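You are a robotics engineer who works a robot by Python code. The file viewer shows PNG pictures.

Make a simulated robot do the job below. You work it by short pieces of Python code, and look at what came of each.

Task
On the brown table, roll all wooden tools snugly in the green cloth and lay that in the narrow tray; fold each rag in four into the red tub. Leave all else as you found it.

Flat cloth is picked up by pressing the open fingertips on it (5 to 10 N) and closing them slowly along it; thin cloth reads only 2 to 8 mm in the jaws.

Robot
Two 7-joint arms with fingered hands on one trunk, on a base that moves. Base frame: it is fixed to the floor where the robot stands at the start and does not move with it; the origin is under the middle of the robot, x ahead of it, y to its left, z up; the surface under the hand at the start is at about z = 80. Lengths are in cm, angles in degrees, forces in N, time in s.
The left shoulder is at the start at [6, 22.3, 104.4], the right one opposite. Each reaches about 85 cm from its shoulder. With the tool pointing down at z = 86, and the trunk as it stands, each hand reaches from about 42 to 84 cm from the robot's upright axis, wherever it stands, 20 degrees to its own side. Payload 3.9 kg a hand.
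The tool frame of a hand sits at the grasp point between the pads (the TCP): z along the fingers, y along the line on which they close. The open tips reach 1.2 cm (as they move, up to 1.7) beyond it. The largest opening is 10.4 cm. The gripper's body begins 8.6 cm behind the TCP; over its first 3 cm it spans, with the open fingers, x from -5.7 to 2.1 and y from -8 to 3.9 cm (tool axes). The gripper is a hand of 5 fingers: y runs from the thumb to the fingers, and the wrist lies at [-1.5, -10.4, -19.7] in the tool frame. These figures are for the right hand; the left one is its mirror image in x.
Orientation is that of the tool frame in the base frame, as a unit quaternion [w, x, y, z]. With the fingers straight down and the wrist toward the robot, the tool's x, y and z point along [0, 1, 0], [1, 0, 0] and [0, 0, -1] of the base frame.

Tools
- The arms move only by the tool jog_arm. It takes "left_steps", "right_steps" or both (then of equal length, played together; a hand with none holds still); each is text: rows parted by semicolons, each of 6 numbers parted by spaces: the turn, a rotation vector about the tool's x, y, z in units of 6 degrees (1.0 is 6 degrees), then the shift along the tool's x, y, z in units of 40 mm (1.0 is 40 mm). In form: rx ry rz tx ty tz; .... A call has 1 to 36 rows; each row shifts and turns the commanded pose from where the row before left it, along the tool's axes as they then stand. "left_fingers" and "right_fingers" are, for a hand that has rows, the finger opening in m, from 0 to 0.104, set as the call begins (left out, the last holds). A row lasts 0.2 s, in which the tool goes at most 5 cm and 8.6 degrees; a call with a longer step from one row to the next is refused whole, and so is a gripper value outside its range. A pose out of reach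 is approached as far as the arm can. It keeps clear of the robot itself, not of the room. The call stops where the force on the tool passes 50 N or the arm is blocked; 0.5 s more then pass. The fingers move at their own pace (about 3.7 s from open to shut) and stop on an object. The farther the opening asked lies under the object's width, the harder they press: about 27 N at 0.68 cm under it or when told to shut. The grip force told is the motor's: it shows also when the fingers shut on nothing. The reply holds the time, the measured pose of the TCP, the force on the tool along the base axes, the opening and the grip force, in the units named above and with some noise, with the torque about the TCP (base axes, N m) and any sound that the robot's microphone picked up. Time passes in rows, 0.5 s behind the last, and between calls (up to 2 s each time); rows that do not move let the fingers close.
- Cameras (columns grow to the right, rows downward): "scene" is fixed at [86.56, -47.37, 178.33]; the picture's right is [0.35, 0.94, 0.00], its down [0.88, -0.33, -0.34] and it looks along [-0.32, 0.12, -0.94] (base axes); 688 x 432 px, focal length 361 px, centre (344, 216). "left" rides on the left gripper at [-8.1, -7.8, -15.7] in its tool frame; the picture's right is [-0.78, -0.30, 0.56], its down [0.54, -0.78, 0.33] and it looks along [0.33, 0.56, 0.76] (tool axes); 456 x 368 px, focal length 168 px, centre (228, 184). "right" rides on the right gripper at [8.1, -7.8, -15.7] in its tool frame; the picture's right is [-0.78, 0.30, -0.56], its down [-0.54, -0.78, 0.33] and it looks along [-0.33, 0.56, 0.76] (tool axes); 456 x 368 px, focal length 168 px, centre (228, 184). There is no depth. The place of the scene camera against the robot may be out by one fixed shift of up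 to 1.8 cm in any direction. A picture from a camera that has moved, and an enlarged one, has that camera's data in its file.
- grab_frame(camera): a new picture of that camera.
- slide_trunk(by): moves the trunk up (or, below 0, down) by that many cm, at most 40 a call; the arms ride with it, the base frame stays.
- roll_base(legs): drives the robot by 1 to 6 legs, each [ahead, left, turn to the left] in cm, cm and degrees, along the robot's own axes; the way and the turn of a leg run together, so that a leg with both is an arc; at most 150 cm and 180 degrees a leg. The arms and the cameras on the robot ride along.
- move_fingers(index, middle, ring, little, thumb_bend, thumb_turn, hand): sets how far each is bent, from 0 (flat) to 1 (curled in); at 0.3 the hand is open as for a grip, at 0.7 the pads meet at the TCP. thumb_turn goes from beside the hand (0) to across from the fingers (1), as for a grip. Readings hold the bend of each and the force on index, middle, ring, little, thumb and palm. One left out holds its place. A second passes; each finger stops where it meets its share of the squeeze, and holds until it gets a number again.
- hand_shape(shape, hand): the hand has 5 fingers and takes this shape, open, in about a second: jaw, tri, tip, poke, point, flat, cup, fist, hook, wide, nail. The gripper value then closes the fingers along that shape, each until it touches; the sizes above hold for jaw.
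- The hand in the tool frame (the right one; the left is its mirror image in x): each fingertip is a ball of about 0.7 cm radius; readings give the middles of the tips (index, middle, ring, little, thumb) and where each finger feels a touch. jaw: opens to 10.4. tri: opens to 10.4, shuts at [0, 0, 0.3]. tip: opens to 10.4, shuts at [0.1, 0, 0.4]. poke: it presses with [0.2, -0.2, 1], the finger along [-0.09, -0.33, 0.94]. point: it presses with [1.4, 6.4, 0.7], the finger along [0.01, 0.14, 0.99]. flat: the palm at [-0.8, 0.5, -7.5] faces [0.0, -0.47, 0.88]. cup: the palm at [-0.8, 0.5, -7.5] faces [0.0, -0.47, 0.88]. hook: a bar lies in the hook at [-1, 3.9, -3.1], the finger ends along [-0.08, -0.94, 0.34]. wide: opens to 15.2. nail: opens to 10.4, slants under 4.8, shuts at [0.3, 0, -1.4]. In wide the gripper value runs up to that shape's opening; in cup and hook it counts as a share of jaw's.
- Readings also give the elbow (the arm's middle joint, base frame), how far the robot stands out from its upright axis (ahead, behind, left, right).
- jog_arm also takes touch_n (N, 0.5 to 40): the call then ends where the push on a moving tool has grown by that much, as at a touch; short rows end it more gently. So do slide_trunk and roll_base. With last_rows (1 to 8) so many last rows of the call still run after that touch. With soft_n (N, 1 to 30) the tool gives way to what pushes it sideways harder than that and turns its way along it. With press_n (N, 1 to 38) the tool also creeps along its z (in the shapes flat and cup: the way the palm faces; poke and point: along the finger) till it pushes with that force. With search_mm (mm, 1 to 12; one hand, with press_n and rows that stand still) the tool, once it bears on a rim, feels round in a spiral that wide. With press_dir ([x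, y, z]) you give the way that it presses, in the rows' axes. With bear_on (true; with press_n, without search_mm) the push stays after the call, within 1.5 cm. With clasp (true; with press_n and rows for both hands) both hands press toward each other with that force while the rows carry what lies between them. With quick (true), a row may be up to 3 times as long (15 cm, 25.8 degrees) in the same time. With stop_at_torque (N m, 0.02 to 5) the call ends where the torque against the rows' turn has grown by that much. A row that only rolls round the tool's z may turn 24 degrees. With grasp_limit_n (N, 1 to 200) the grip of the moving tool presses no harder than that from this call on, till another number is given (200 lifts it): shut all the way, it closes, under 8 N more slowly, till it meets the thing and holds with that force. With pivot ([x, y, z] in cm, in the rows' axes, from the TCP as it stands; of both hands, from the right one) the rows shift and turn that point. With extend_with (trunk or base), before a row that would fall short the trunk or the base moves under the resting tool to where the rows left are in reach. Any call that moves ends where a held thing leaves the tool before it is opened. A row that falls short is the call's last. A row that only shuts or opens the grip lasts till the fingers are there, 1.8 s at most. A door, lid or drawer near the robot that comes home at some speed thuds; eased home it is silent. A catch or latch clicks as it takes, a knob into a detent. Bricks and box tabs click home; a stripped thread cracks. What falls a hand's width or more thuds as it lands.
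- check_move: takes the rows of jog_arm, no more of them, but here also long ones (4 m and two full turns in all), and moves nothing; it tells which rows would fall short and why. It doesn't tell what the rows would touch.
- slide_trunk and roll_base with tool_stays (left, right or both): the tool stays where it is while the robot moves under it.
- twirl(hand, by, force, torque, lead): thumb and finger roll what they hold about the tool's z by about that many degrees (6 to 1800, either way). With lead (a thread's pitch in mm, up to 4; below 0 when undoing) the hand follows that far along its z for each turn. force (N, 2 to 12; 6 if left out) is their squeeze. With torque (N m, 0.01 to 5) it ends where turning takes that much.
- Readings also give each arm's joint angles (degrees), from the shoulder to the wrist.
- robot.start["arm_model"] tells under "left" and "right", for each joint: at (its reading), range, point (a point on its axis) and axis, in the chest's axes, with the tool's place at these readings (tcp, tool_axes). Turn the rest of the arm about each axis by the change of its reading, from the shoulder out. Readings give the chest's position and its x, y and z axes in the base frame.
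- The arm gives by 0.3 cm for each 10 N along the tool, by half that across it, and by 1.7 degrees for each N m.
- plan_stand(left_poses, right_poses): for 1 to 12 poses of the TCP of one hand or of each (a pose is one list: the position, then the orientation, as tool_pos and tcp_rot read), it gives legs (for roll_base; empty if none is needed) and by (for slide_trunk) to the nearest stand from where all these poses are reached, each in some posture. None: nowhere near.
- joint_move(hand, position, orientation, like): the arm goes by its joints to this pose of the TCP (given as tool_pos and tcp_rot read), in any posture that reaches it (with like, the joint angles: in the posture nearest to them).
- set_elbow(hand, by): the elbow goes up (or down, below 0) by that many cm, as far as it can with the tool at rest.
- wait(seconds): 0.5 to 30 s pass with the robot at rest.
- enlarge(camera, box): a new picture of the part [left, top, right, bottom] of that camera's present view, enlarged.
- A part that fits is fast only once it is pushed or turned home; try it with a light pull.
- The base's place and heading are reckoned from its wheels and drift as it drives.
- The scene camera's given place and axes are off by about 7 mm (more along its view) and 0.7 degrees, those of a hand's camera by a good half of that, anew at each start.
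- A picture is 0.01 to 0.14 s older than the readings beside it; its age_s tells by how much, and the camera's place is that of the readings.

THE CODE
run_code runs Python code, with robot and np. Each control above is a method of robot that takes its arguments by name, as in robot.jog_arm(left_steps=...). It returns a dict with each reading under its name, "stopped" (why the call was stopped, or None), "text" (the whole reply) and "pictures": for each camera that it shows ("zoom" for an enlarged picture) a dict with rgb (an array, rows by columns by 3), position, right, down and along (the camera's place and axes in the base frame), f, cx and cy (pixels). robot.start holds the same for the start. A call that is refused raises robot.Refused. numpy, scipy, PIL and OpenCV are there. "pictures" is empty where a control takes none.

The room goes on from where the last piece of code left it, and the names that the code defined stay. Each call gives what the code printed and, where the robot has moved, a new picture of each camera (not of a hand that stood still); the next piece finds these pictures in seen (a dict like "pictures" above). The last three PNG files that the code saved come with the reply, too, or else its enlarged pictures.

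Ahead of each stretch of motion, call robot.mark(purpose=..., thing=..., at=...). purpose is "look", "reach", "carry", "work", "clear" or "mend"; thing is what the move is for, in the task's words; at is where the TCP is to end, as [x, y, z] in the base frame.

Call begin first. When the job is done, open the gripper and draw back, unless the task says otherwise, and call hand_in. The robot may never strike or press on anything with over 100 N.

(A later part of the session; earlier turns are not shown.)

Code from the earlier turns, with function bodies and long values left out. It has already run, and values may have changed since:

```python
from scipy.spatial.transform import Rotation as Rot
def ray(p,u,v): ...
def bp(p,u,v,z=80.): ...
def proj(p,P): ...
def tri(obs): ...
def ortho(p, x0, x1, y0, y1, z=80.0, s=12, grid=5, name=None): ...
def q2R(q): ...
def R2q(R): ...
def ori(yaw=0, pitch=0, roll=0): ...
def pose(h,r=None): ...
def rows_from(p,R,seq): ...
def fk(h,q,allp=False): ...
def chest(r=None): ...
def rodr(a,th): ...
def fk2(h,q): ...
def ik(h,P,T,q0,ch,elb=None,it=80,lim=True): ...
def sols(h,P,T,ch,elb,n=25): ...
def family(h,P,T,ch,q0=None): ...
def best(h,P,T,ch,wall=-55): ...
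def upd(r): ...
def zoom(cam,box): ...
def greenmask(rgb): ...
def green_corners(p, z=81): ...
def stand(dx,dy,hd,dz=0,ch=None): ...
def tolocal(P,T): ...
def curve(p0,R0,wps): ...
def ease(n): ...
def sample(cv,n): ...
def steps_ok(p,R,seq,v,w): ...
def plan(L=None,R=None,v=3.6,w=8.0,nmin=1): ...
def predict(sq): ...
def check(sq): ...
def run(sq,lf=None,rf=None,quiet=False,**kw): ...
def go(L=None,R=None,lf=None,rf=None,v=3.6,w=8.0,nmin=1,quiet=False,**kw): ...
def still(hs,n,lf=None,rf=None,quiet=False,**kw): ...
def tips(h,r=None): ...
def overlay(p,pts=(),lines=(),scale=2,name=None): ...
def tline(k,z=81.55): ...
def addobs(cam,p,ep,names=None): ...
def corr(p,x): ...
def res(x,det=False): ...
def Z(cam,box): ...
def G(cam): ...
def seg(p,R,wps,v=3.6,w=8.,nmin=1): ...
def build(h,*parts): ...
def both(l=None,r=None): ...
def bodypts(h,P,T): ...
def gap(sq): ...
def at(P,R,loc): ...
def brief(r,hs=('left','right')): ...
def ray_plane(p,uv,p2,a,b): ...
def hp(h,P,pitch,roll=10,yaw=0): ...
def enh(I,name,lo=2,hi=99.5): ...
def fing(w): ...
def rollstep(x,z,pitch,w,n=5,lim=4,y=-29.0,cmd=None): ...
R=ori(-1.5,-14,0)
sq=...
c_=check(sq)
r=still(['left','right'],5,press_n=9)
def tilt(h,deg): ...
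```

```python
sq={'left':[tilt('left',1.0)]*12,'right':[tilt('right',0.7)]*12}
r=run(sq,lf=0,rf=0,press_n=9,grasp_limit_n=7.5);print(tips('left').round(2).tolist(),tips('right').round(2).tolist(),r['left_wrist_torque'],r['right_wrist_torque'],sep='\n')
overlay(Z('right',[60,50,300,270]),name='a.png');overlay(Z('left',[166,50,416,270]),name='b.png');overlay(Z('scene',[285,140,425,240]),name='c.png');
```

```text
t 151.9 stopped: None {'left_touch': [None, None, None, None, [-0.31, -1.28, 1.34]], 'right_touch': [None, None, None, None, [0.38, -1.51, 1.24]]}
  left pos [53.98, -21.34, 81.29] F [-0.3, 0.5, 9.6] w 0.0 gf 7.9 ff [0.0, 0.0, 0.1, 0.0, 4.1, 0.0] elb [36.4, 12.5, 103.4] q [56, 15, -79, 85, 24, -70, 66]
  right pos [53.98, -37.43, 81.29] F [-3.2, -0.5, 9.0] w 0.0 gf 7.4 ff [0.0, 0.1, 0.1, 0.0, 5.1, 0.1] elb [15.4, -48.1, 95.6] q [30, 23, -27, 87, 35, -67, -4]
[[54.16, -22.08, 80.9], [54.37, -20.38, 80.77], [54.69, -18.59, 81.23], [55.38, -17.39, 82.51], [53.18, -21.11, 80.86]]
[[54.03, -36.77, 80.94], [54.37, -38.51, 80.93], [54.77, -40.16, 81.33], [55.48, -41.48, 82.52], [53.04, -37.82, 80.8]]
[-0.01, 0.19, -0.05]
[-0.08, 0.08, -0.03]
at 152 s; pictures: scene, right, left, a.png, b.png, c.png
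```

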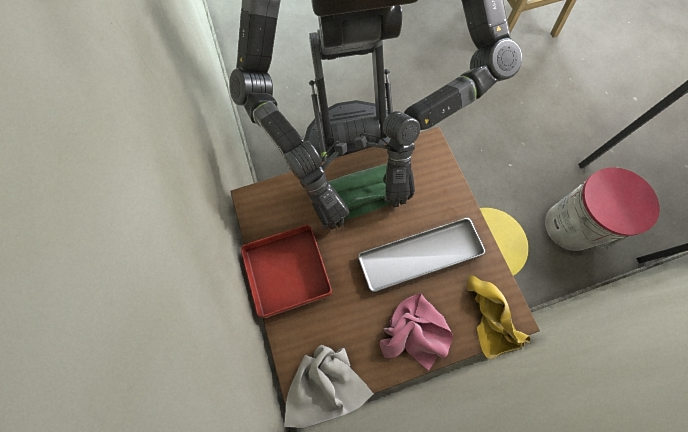

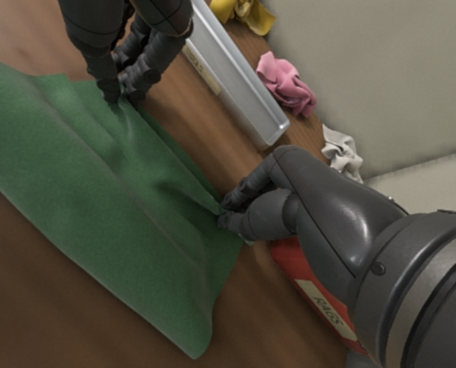

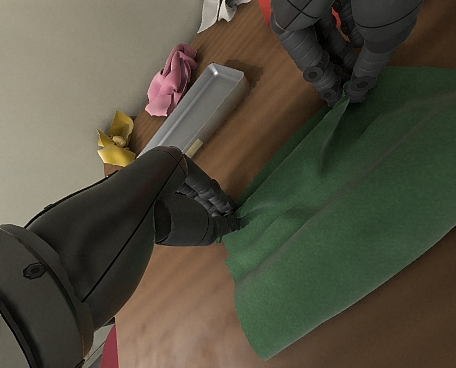

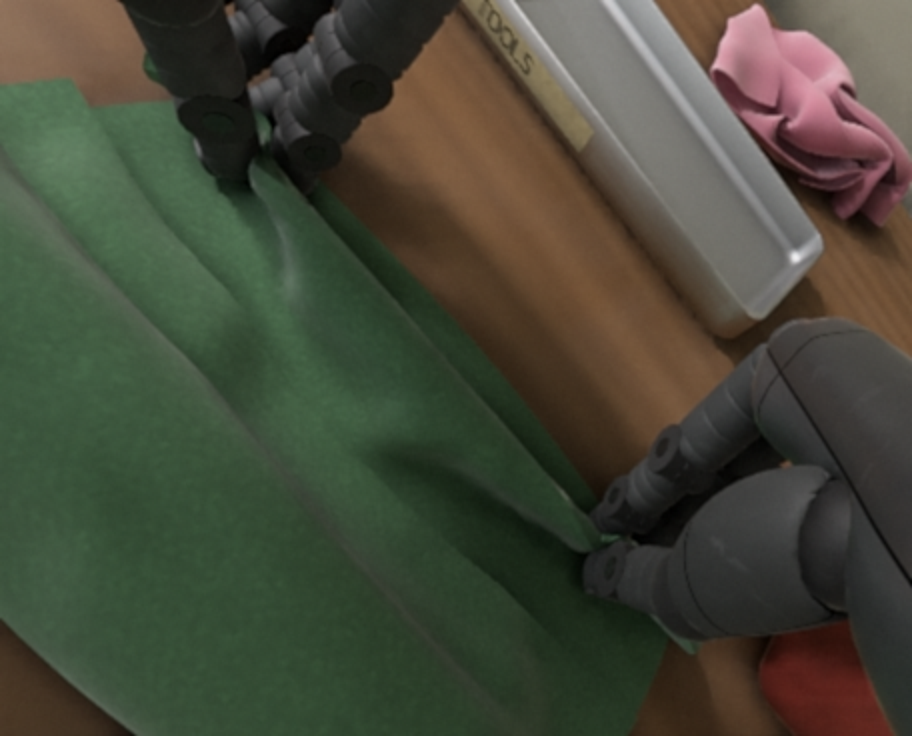

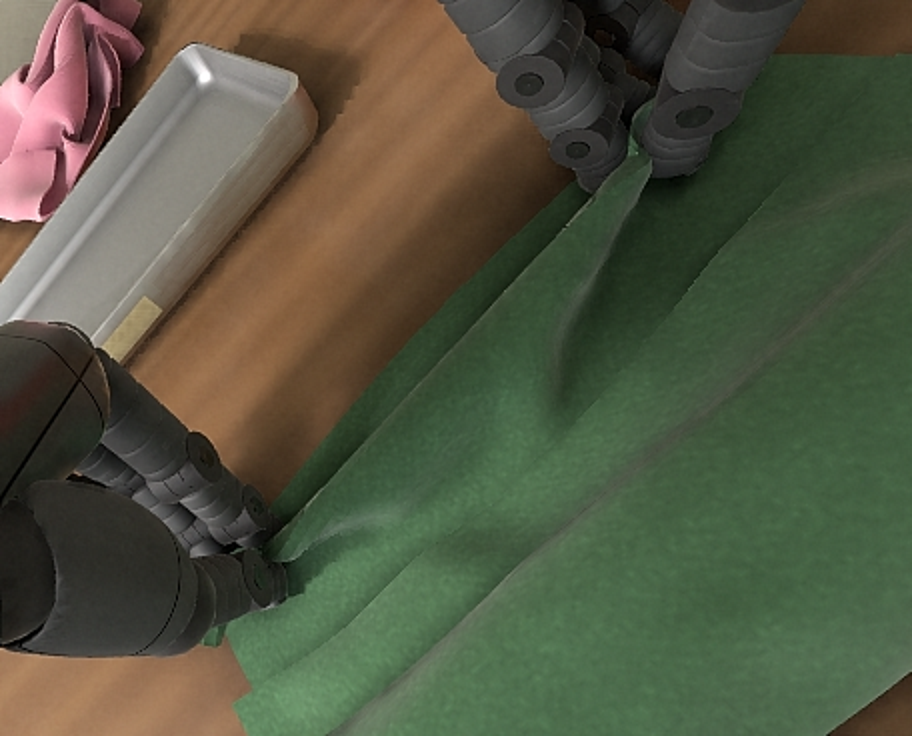

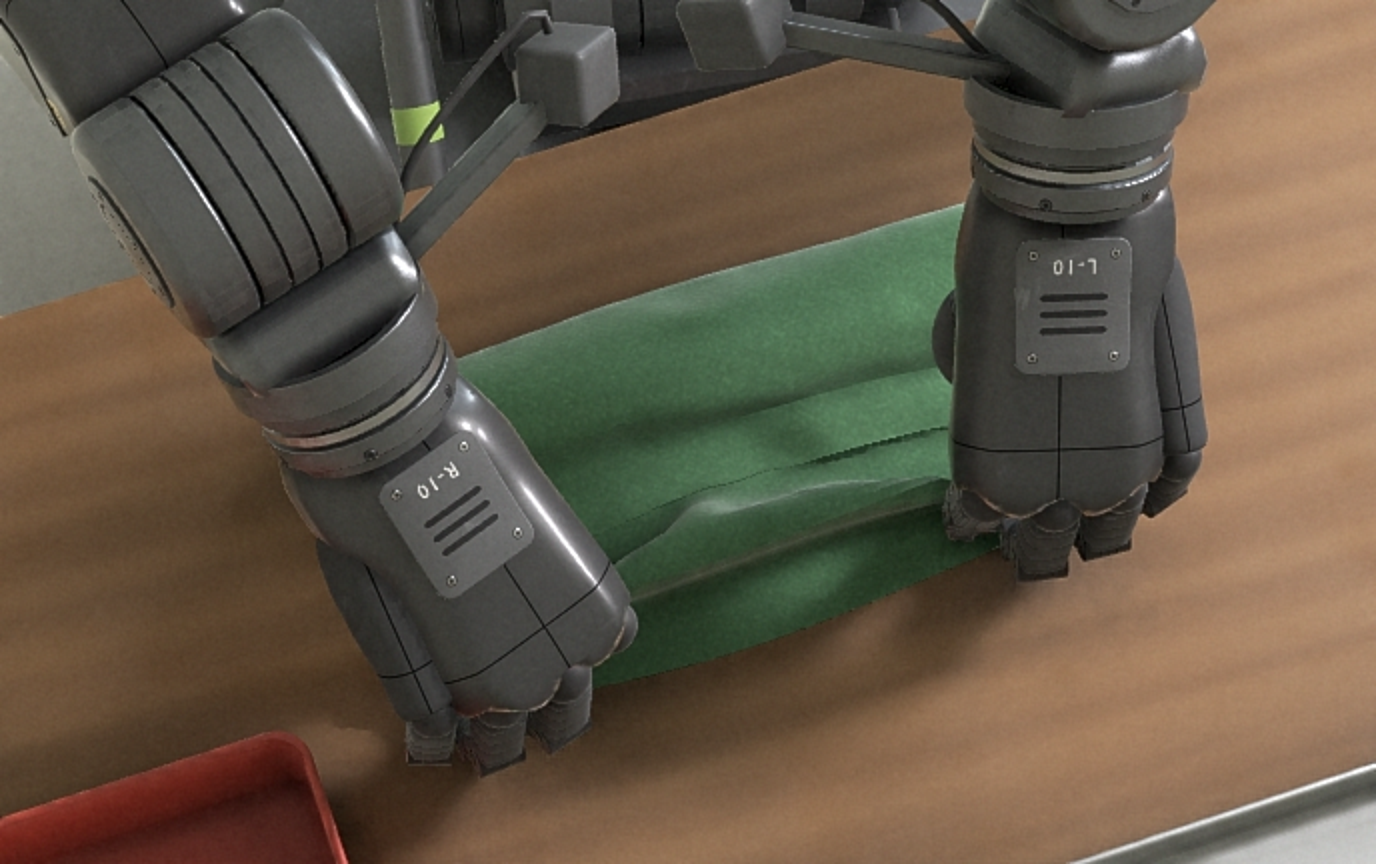

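```python
robot.mark(purpose='work',thing='green cloth',at=[43.5,-37.6,84.3])
PJ={'left':[0,-.4,.6],'right':[0,-.4,.6]}
def hj(h,P,yaw,pitch,roll=0):
    R=Rot.from_euler('y',-pitch,degrees=True).as_matrix()@ori(yaw,0,roll);return (at(P,R,PJ[h]),R)
sq=both(build('left',([hj('left',[52.2,-21.0,84],-18,4),hj('left',[48,-20.8,86.4],-18,12),hj('left',[44.8,-20.8,85.3],-18,20)],dict(nmin=14))),
        build('right',([hj('right',[51.9,-37.7,84],18,4),hj('right',[47.6,-37.8,86.4],18,12),hj('right',[44.4,-37.8,85.3],18,20)],dict(nmin=14))))
print(gap(sq));predict(sq);c_=check(sq);print(c_)
assert 'every row' in c_
r=run(sq,grasp_limit_n=15)
overlay(Z('right',[40,50,300,290]),name='a.png');overlay(Z('left',[166,50,426,290]),name='b.png');overlay(Z('scene',[285,140,425,240]),name='c.png');
```

```text
(np.float64(1.1), 0)
left n 14 err 0.0 margin 23.0 elb ymin 12.5 end [ 52.  16. -90. 110.  -5. -92.  81.] [ 35.  14. 101.]
right n 14 err 0.0 margin 25.0 elb ymin -51.5 end [  3.  34. -17. 119.  27. -51.   1.] [  1. -51.  94.]
every row is in reach
t 155.2 stopped: None 
  left pos [44.93, -20.87, 85.55] F [0.7, -3.1, -0.4] w 0.0 gf 15.3 ff [0.0, 0.1, 0.1, 0.0, 0.0, 0.0] elb [34.5, 13.6, 100.9] q [51, 16, -90, 110, -6, -92, 80]
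  right pos [44.58, -37.75, 85.54] F [-0.7, 2.8, -0.8] w 0.0 gf 15.0 ff [0.1, 0.1, 0.0, 0.1, 0.0, 0.0] elb [1.0, -51.5, 94.0] q [3, 34, -17, 119, 27, -51, 2]
at 155 s; pictures: scene, right, left, a.png, b.png, c.png
```

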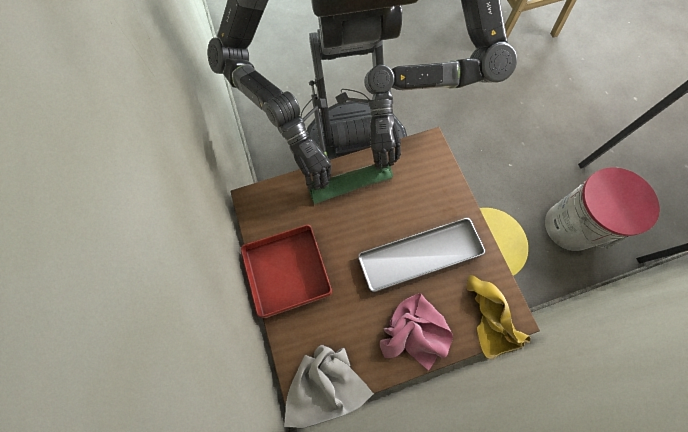

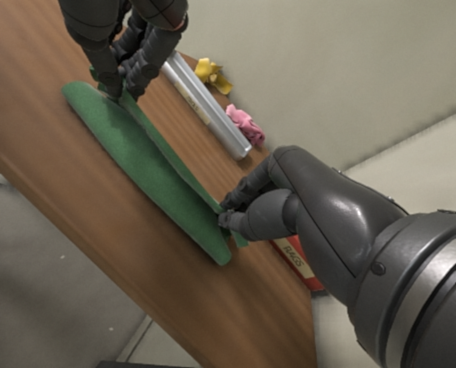

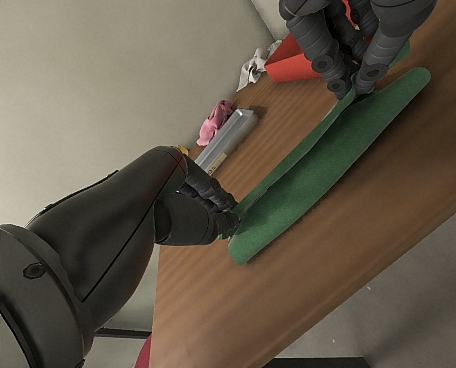

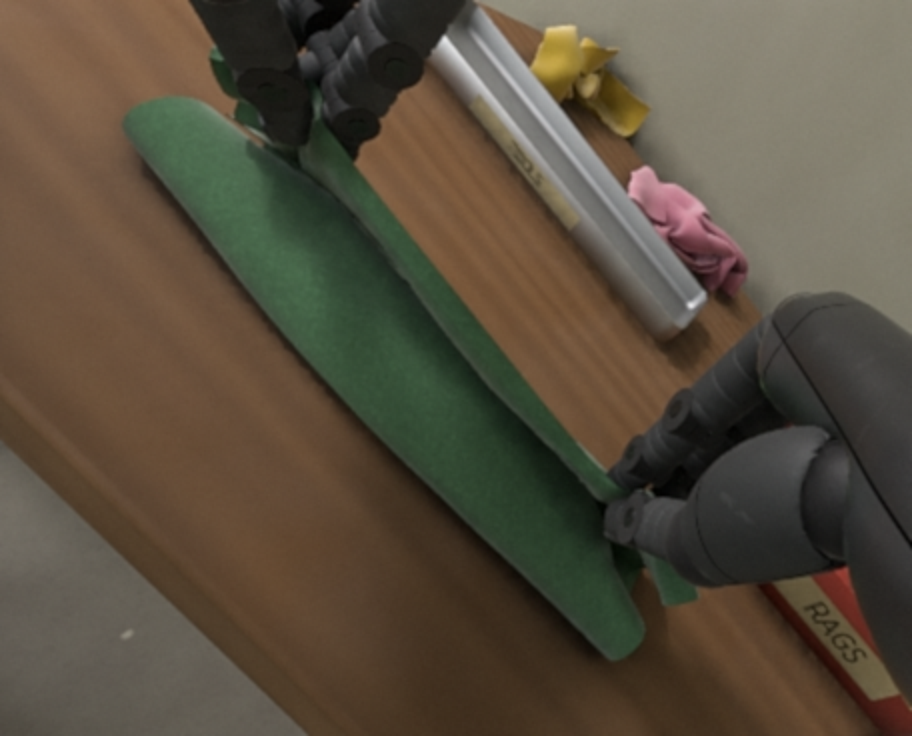

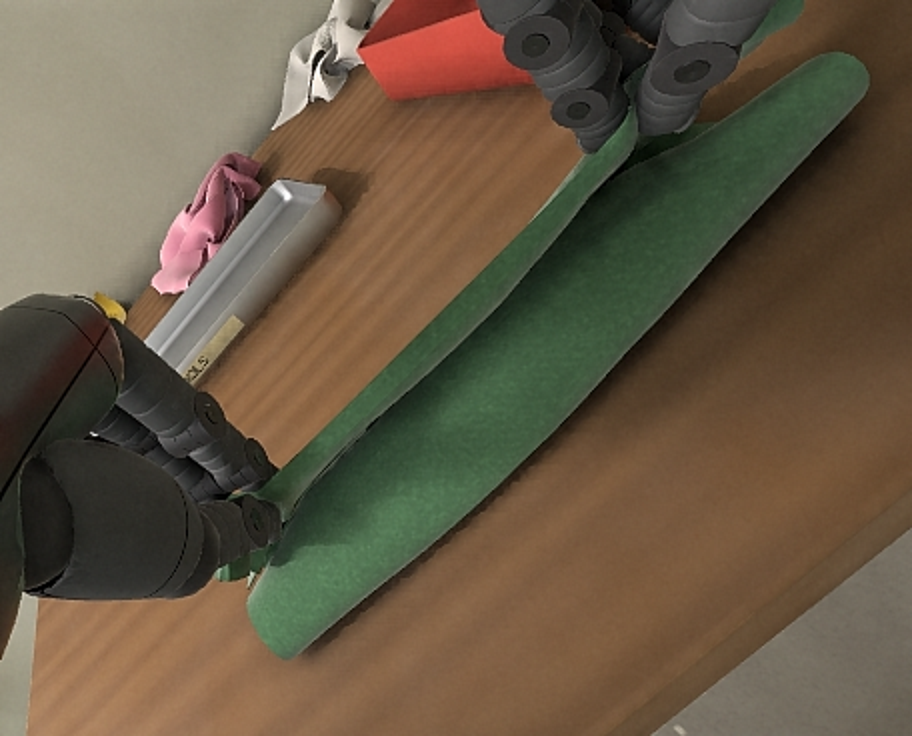

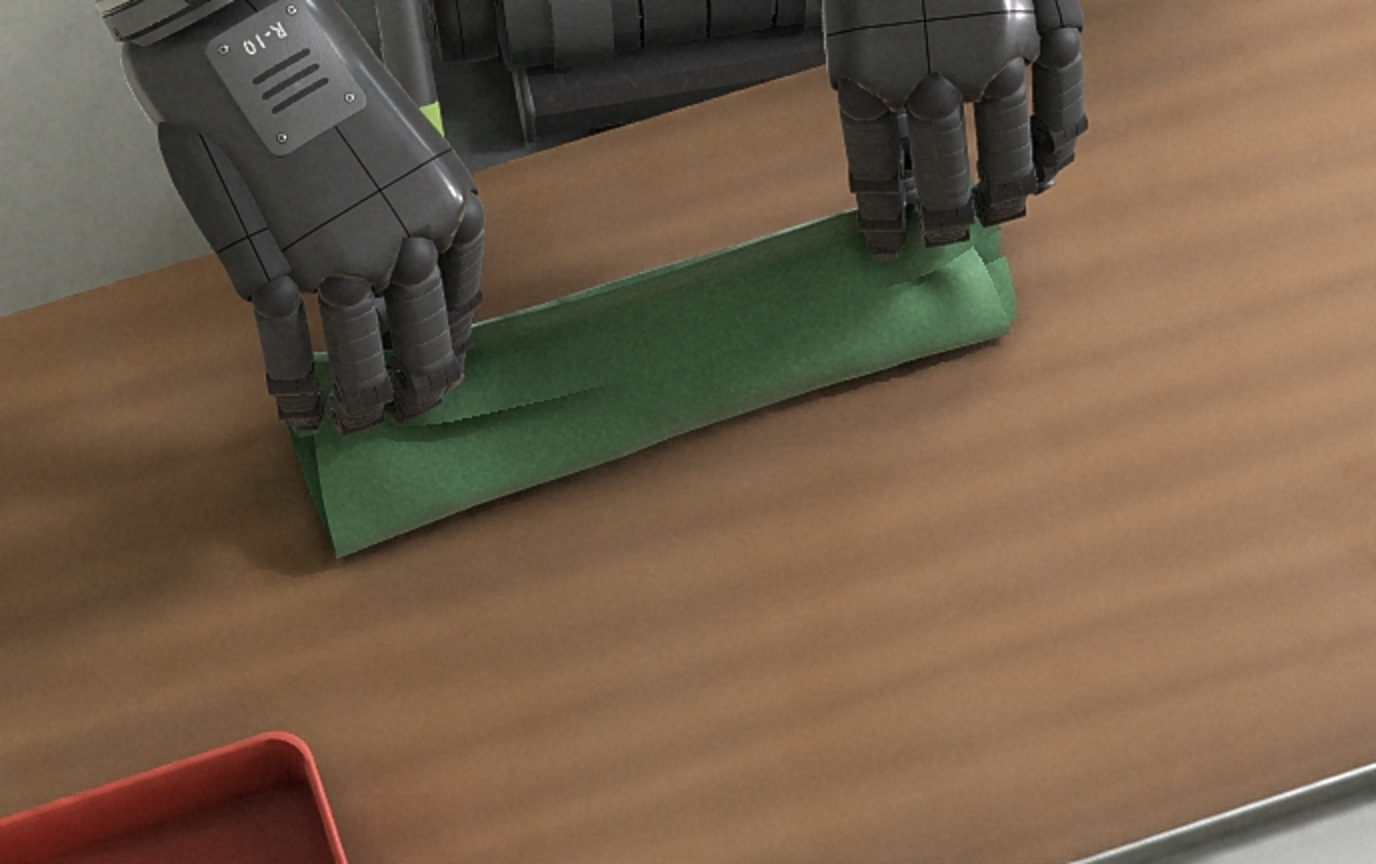

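```python
zs=Z('scene',[285,140,425,240]);print('front',bp(zs,670/2,440/2,81.2).round(1))
za=Z('right',[40,50,300,290]);print('rear',bp(za,370/2,440/2,81).round(1))
sq=both(build('left',([hj('left',[42.4,-21.0,84.3],-18,26),hj('left',[40.6,-21.0,83.0],-18,32)],dict(nmin=7))),
        build('right',([hj('right',[42.0,-37.6,84.3],18,26),hj('right',[40.2,-37.6,83.0],18,32)],dict(nmin=7))))
print(gap(sq));predict(sq);c_=check(sq);print(c_)
assert 'every row' in c_
r=run(sq);print(tips('left').round(2).tolist(),tips('right').round(2).tolist(),sep='\n')
overlay(Z('right',[40,50,300,290]),name='a.png');overlay(Z('left',[166,50,426,290]),name='b.png');overlay(Z('scene',[285,130,425,230]),name='c.png');
```

```text
front [ 47.9 -30.3  81.2]
rear [ 41.5 -30.1  81. ]
(np.float64(1.4), 3)
left n 7 err 0.0 margin 16.0 elb ymin 11.9 end [  46.   13. -101.  109.  -25.  -99.   86.] [32. 12. 98.]
right n 7 err 0.0 margin 22.0 elb ymin -51.4 end [-16.  33. -12. 122.  18. -28.  -1.] [ -8. -50.  94.]
every row is in reach
t 158.1 stopped: None 
  left pos [40.67, -21.08, 83.65] F [0.4, -0.1, -0.1] w 0.0 gf 15.1 ff [0.1, 0.1, 0.0, 0.0, 0.1, 0.1] elb [32.3, 12.2, 98.4] q [46, 13, -101, 110, -25, -98, 86]
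  right pos [40.25, -37.47, 83.69] F [-0.6, -0.1, -0.6] w 0.0 gf 15.4 ff [0.1, 0.0, 0.1, 0.1, 0.0, 0.0] elb [-7.5, -49.6, 94.3] q [-15, 33, -12, 122, 18, -28, -1]
[[41.28, -21.98, 83.47], [41.13, -20.03, 83.54], [41.31, -18.33, 83.98], [41.22, -17.14, 85.44], [40.46, -21.07, 83.21]]
[[40.58, -36.81, 83.4], [40.78, -38.55, 83.58], [40.92, -40.2, 84.13], [40.9, -41.52, 85.51], [39.71, -37.74, 82.87]]
at 159 s; pictures: scene, right, left, a.png, b.png, c.png
```

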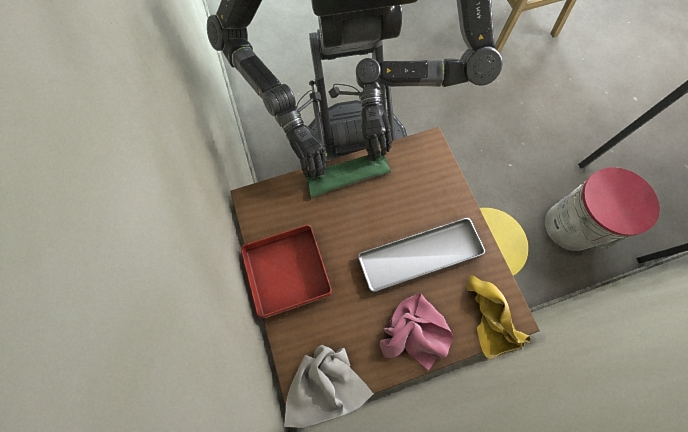

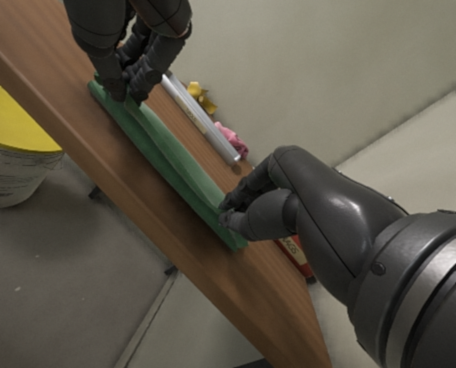

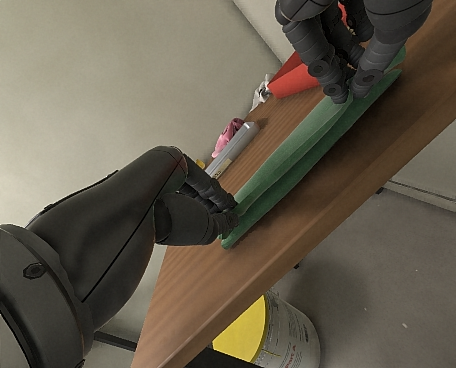

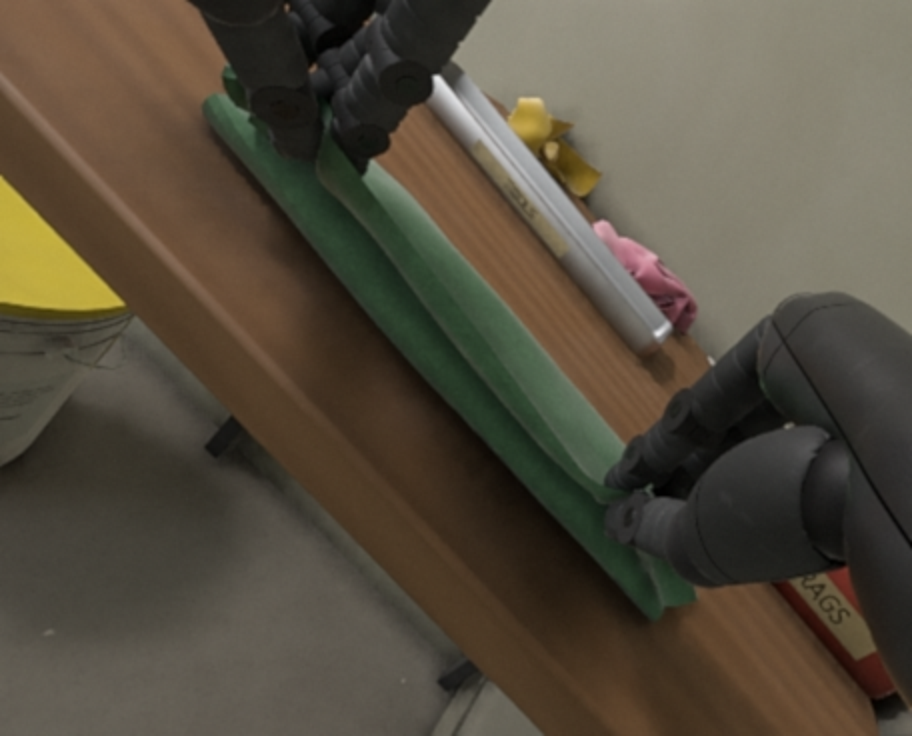

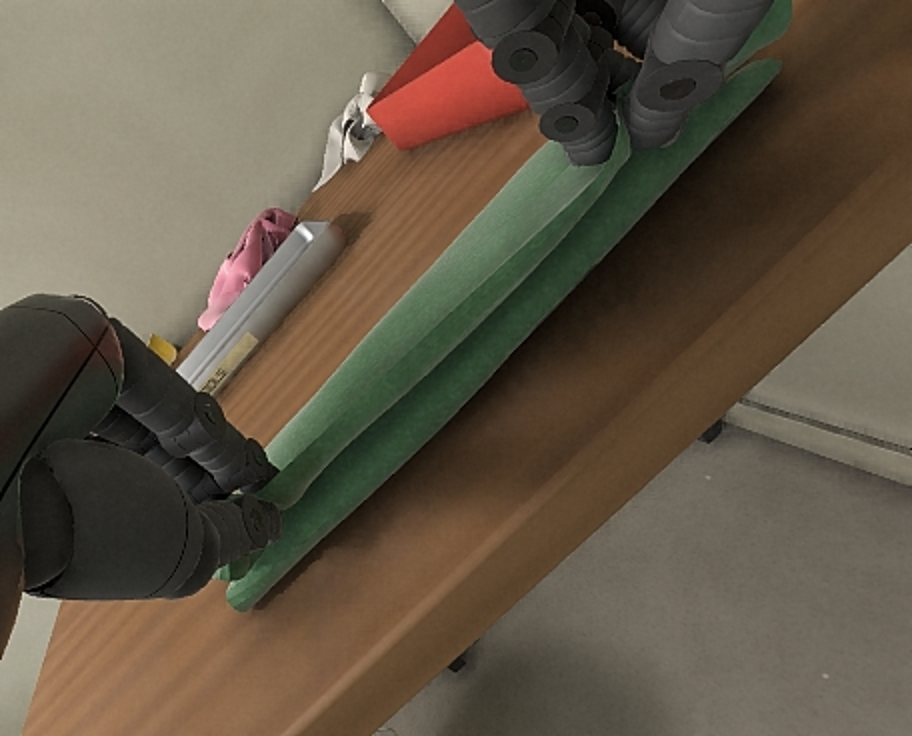

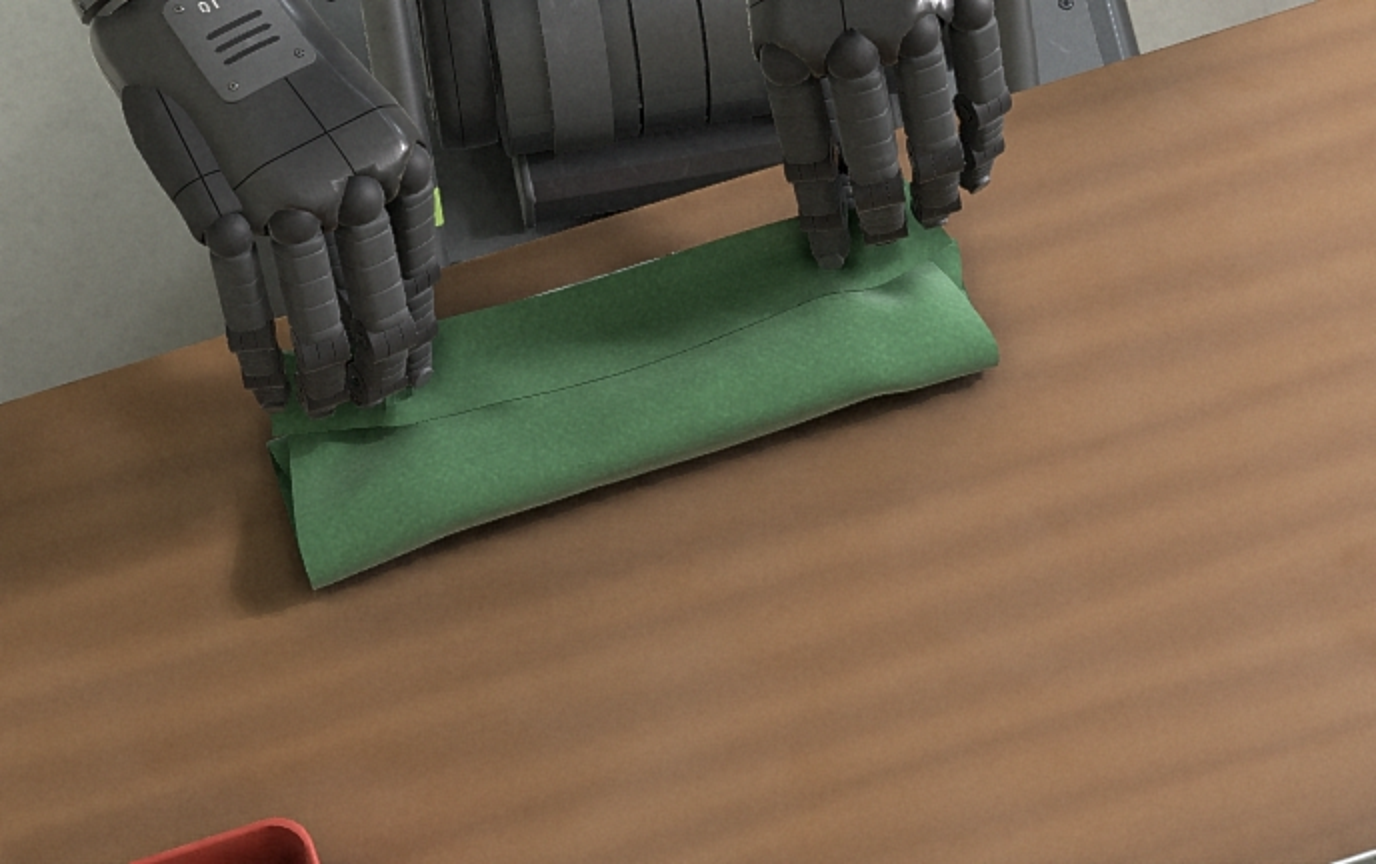

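```python
sq=both(build('left',([hj('left',[39.0,-21.0,82.2],-18,34)],dict(nmin=4))),build('right',([hj('right',[38.6,-37.6,82.2],18,34)],dict(nmin=4))))
r=run(sq)
robot.mark(purpose='clear',thing='green cloth',at=[36,-37.6,86])
pl,Rl=pose('left');pr,Rr=pose('right')
sq=both(build('left',([(pl+[-1.3,0,.3],None)],dict(nmin=5)),([(pl+[-3.5,0,.6],None),(pl+[-3.5,0,4],ori(-18,15))],dict(v=1.3))),
        build('right',([(pr+[-1.3,0,.3],None)],dict(nmin=5)),([(pr+[-3.5,0,.6],None),(pr+[-3.5,0,4],ori(18,15))],dict(v=1.3))))
print(gap(sq));predict(sq);c_=check(sq);print(c_)
assert 'every row' in c_
r=run(sq,lf=3.2,rf=3.2)
overlay(Z('right',[40,50,300,290]),name='a.png');overlay(Z('left',[166,50,426,290]),name='b.png');overlay(Z('scene',[285,130,425,230]),name='c.png');
```

```text
t 159.7 stopped: None 
  left pos [38.98, -21.07, 82.88] F [0.5, -0.2, -0.1] w 0.0 gf 15.5 ff [0.0, 0.0, 0.1, 0.0, 0.1, 0.1] elb [30.7, 12.0, 96.8] q [42, 12, -102, 109, -32, -100, 86]
  right pos [38.54, -37.54, 82.91] F [-0.8, 0.6, -0.4] w 0.0 gf 15.1 ff [0.0, 0.0, 0.0, 0.0, 0.0, 0.0] elb [-9.7, -49.1, 94.8] q [-20, 33, -11, 122, 16, -22, -1]
(np.float64(1.5), 5)
left n 12 err 0.0 margin 10.0 elb ymin 11.2 end [  42.   15.  -88.  123.  -10. -101.   80.] [31. 13. 97.]
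right n 12 err 0.0 margin 11.0 elb ymin -55.0 end [-13.  44.  -9. 133.  34. -51.   9.] [ -7. -55.  98.]
every row is in reach
t 162.6 stopped: None 
  left pos [35.46, -21.07, 86.91] F [0.0, 0.0, -0.2] w 3.24 gf 0.0 ff [0.0, 0.1, 0.1, 0.0, 0.0, 0.1] elb [28.1, 13.5, 94.9] q [35, 14, -82, 123, -15, -100, 73]
  right pos [34.98, -37.46, 86.93] F [-0.4, -0.2, -0.2] w 3.02 gf 0.0 ff [0.0, 0.1, 0.0, 0.1, 0.1, 0.0] elb [-6.5, -55.1, 98.1] q [-14, 44, -9, 133, 34, -51, 9]
at 163 s; pictures: scene, right, left, a.png, b.png, c.png
```

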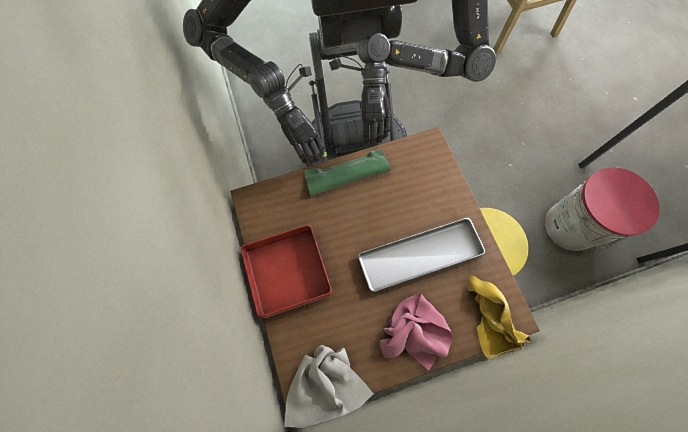

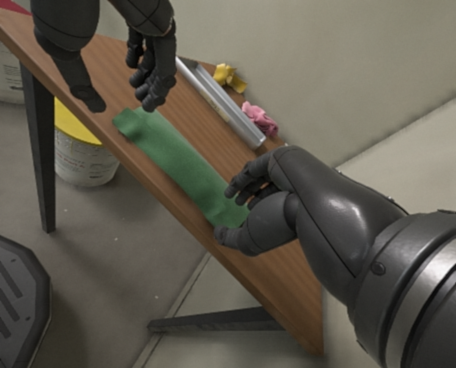

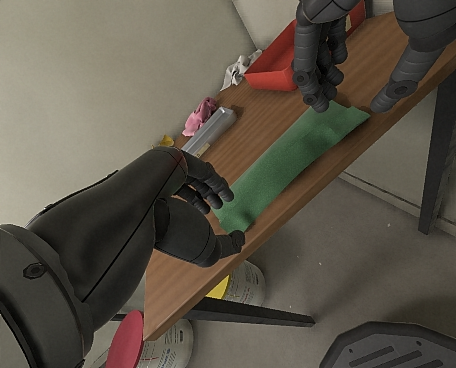

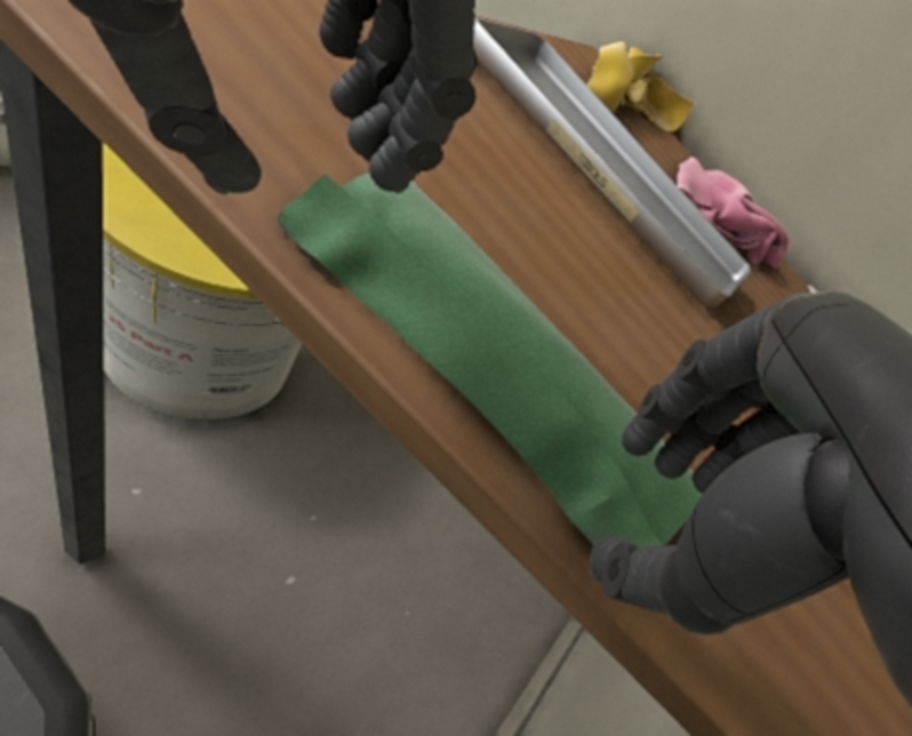

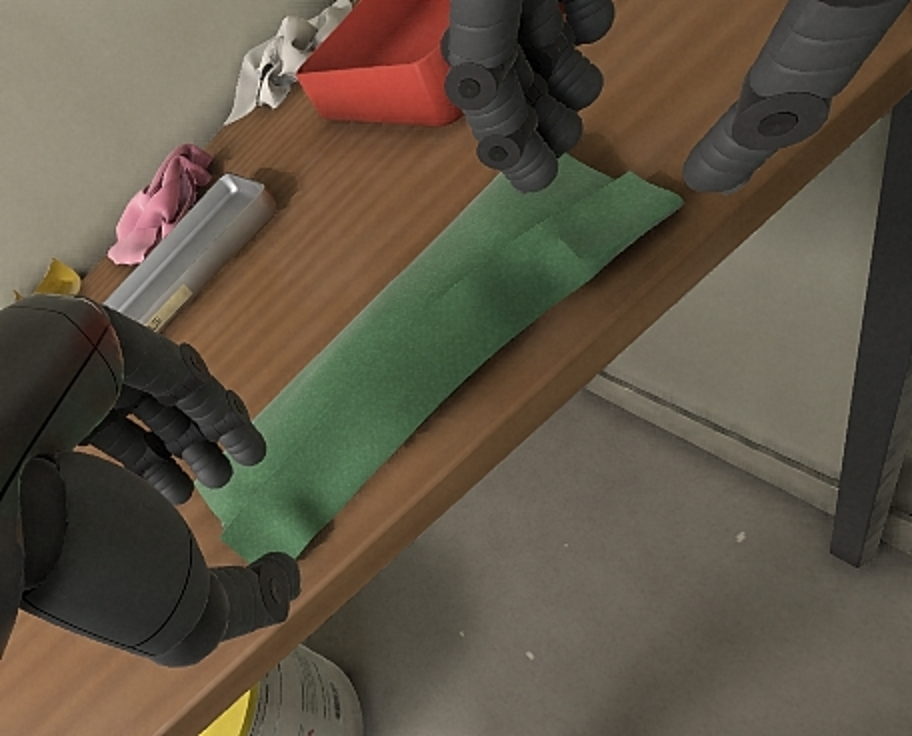

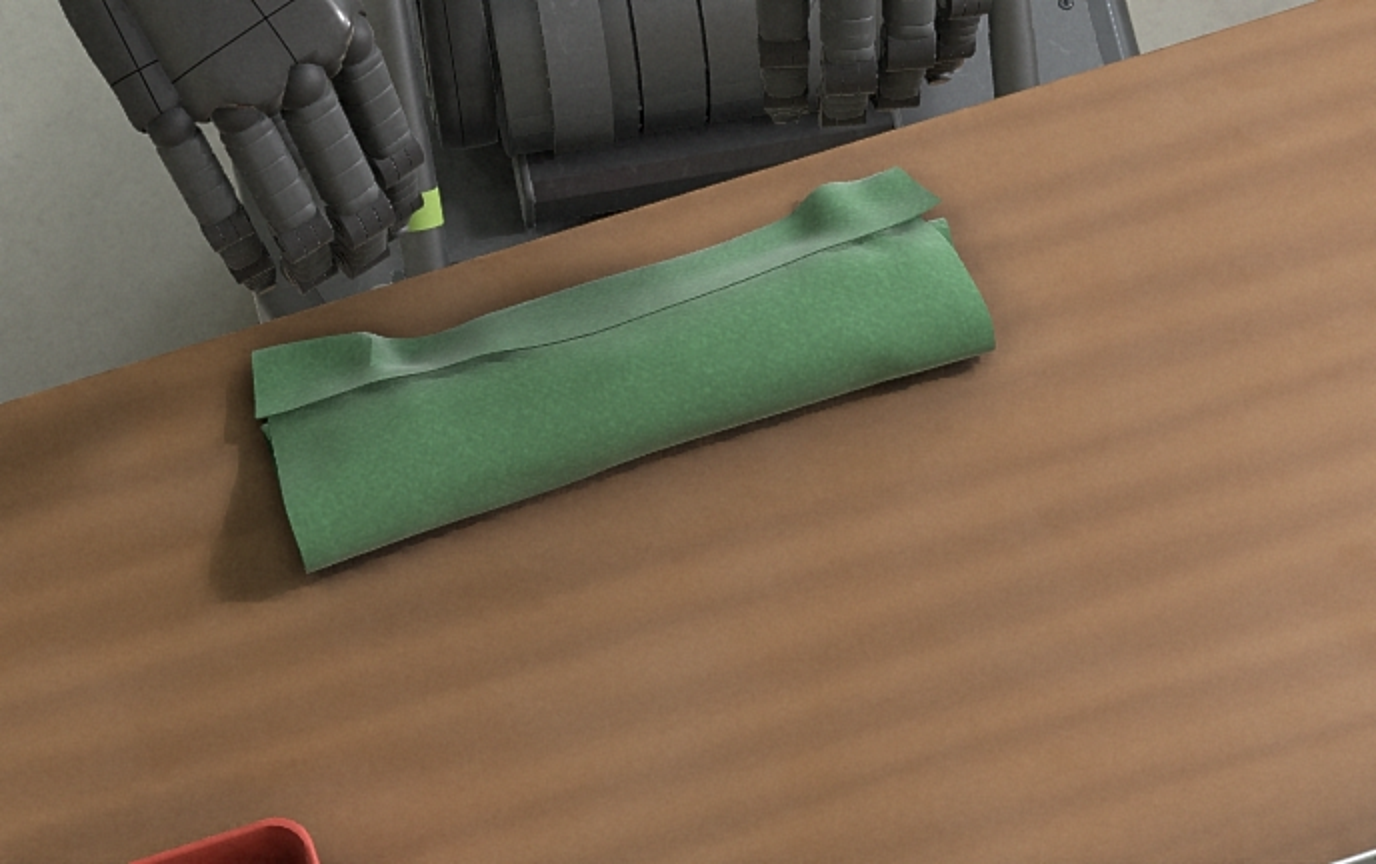

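```python
za=Z('right',[40,50,300,290]);zb=Z('left',[166,50,426,290]);zs=Z('scene',[285,130,425,230])
def T2(*o):
    X,e=tri([(p,u/2,v/2) for p,u,v in o]);return X.round(2).tolist(),np.round(e,2).tolist()
print('hem L',T2((zs,940,203),(za,325,176)));print('fold L',T2((zs,896,167),(za,280,215)))
print('hem R',T2((zs,256,417),(zb,630,172)));print('fold R',T2((zs,252,351),(zb,683,203)))
print('hem line',[bp(zs,u/2,v/2,81.3).round(1).tolist() for u,v in [(400,377),(600,330),(820,252)]])
print('fold line',[bp(zs,u/2,v/2,80.7).round(1).tolist() for u,v in [(370,333),(430,337),(600,278),(790,215),(830,182)]])
print('front',[bp(zs,u/2,v/2,81.3).round(1).tolist() for u,v in [(307,572),(650,455),(995,350)]])
overlay(Z('left',[300,80,380,150]),name='a.png');overlay(Z('right',[95,90,175,160]),name='b.png');overlay(Z('scene',[295,155,345,200]),name='c.png');
```

```text
hem L ([40.23, -17.52, 82.33], [0.04, 0.04])
fold L ([37.75, -18.06, 80.99], [0.09, 0.09])
hem R ([39.35, -42.13, 81.43], [0.03, 0.03])
fold R ([36.65, -41.44, 80.85], [0.01, 0.01])
hem line [[39.6, -37.0, 81.3], [40.3, -30.0, 81.3], [40.1, -21.8, 81.3]]
fold line [[37.3, -37.4, 80.7], [38.2, -35.5, 80.7], [38.1, -29.2, 80.7], [38.1, -22.1, 80.7], [37.3, -20.3, 80.7]]
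front [[45.3, -42.3, 81.3], [45.3, -30.0, 81.3], [45.6, -17.6, 81.3]]
at 163 s; pictures: a.png, b.png, c.png
```

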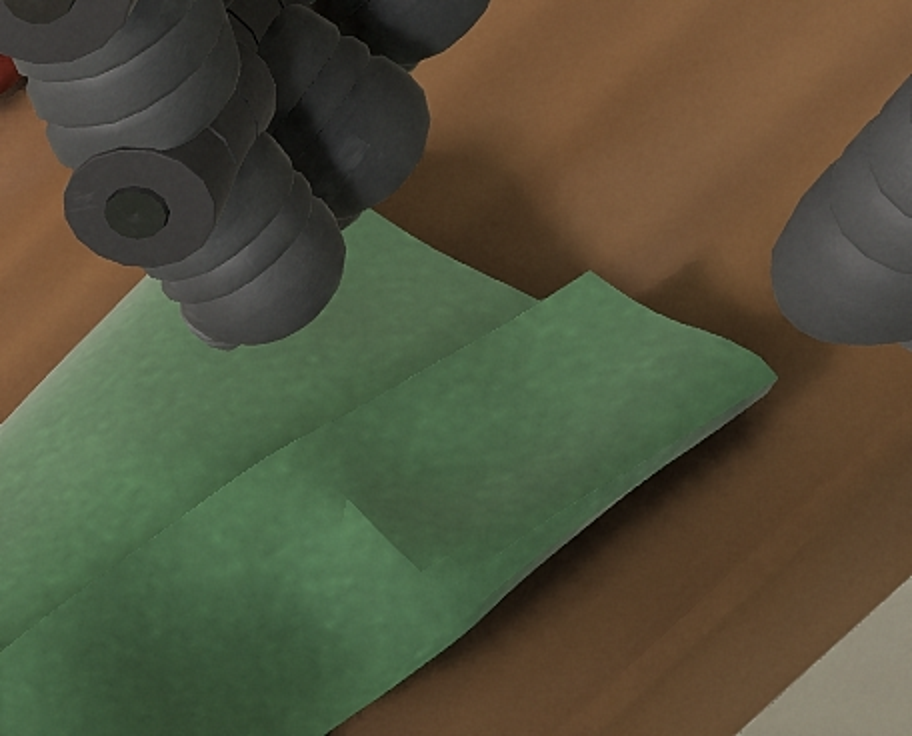

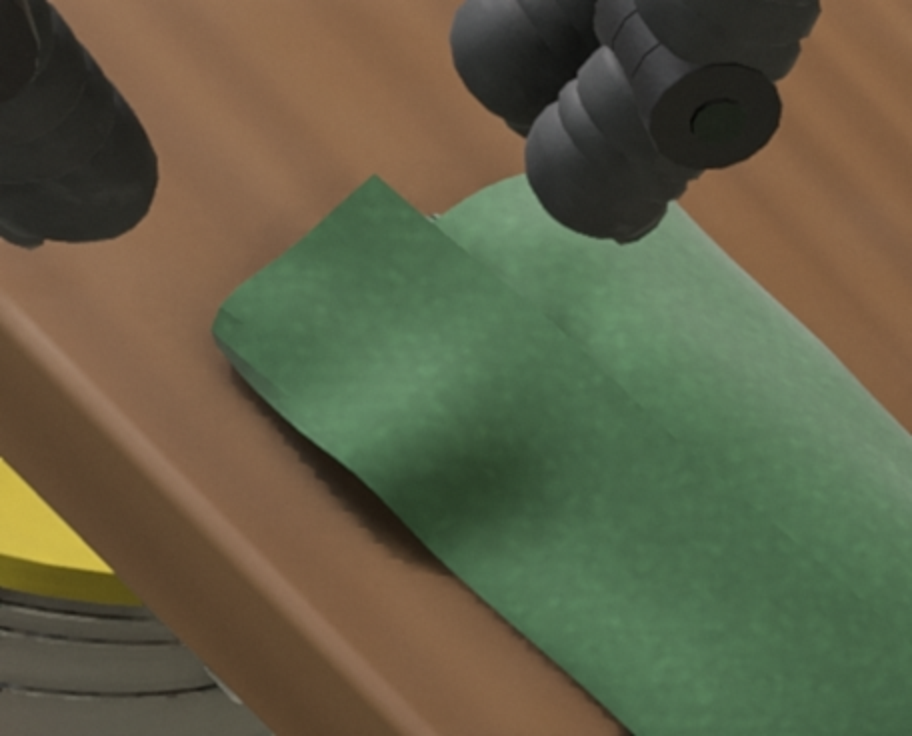

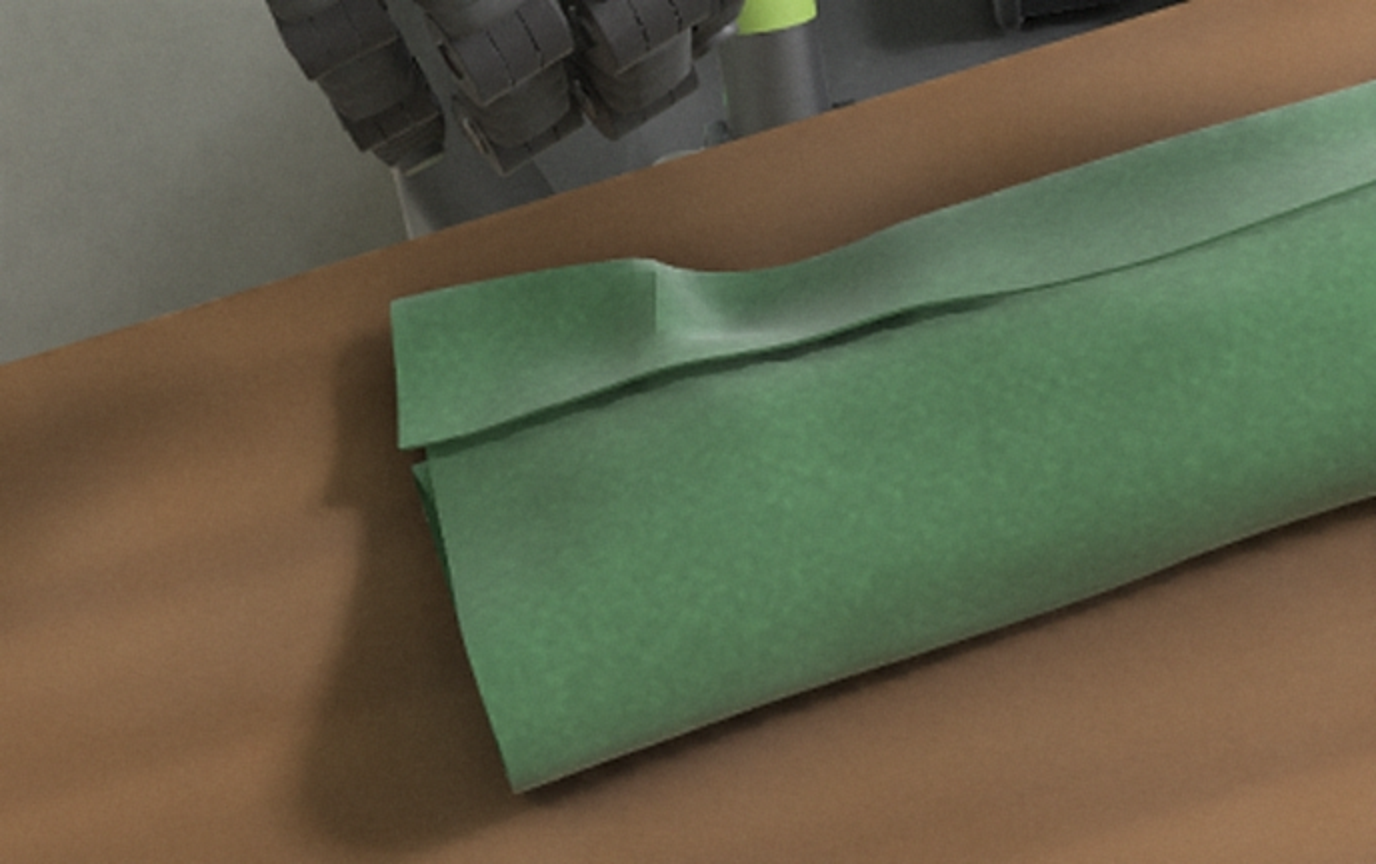

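```python
robot.mark(purpose='mend',thing='green cloth',at=[33,-37.5,81.3])
def fp(h,P,yaw,pitch,w=3.1):
    R=ori(yaw,pitch,0);return (at(P,R,[.25 if h=='left' else -.25,w/2+.68,.42]),R)
def sw(h,y,dx,dz,yaw):
    return build(h,([fp(h,[41.0+dx,y,84.2],yaw,3),fp(h,[40.9+dx,y,82.6+dz],yaw,3)],dict(v=1.3)),
      ([fp(h,[39.4+dx,y,81.65+dz*.7],yaw,3),fp(h,[38+dx,y,81.05],yaw,3),fp(h,[36.2+dx*.5,y,80.92],yaw,3),fp(h,[34.8,y,80.85],yaw,5),fp(h,[34,y,81.6],yaw,8)],dict(nmin=14)))
sq=both(sw('left',-22.0,0,0,-19),sw('right',-36.6,-.5,-.25,19))
print(gap(sq));predict(sq);c_=check(sq);print(c_)
assert 'every row' in c_
r=run(sq)
overlay(Z('right',[40,50,300,290]),name='a.png');overlay(Z('left',[166,50,426,290]),name='b.png');overlay(Z('scene',[285,130,425,230]),name='c.png');
```

```text
(np.float64(1.5), 13)
left n 20 err 0.0 margin 16.0 elb ymin 13.0 end [ 30.  13. -84. 118. -13. -97.  75.] [26. 13. 93.]
right n 20 err 0.0 margin 12.0 elb ymin -55.1 end [-16.  45. -14. 130.  30. -51.   9.] [ -8. -55.  99.]
every row is in reach
t 166.9 stopped: None 
  left pos [31.76, -21.54, 81.7] F [0.4, 0.0, 0.1] w 3.24 gf 0.0 ff [0.0, 0.1, 0.0, 0.1, 0.1, 0.0] elb [25.8, 13.3, 93.3] q [30, 13, -84, 118, -13, -97, 75]
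  right pos [31.81, -37.1, 81.69] F [-0.7, 0.1, -0.2] w 3.05 gf 0.0 ff [0.0, 0.0, 0.0, 0.1, 0.1, 0.1] elb [-7.7, -54.7, 98.1] q [-16, 44, -13, 131, 30, -52, 9]
at 167 s; pictures: scene, right, left, a.png, b.png, c.png
```

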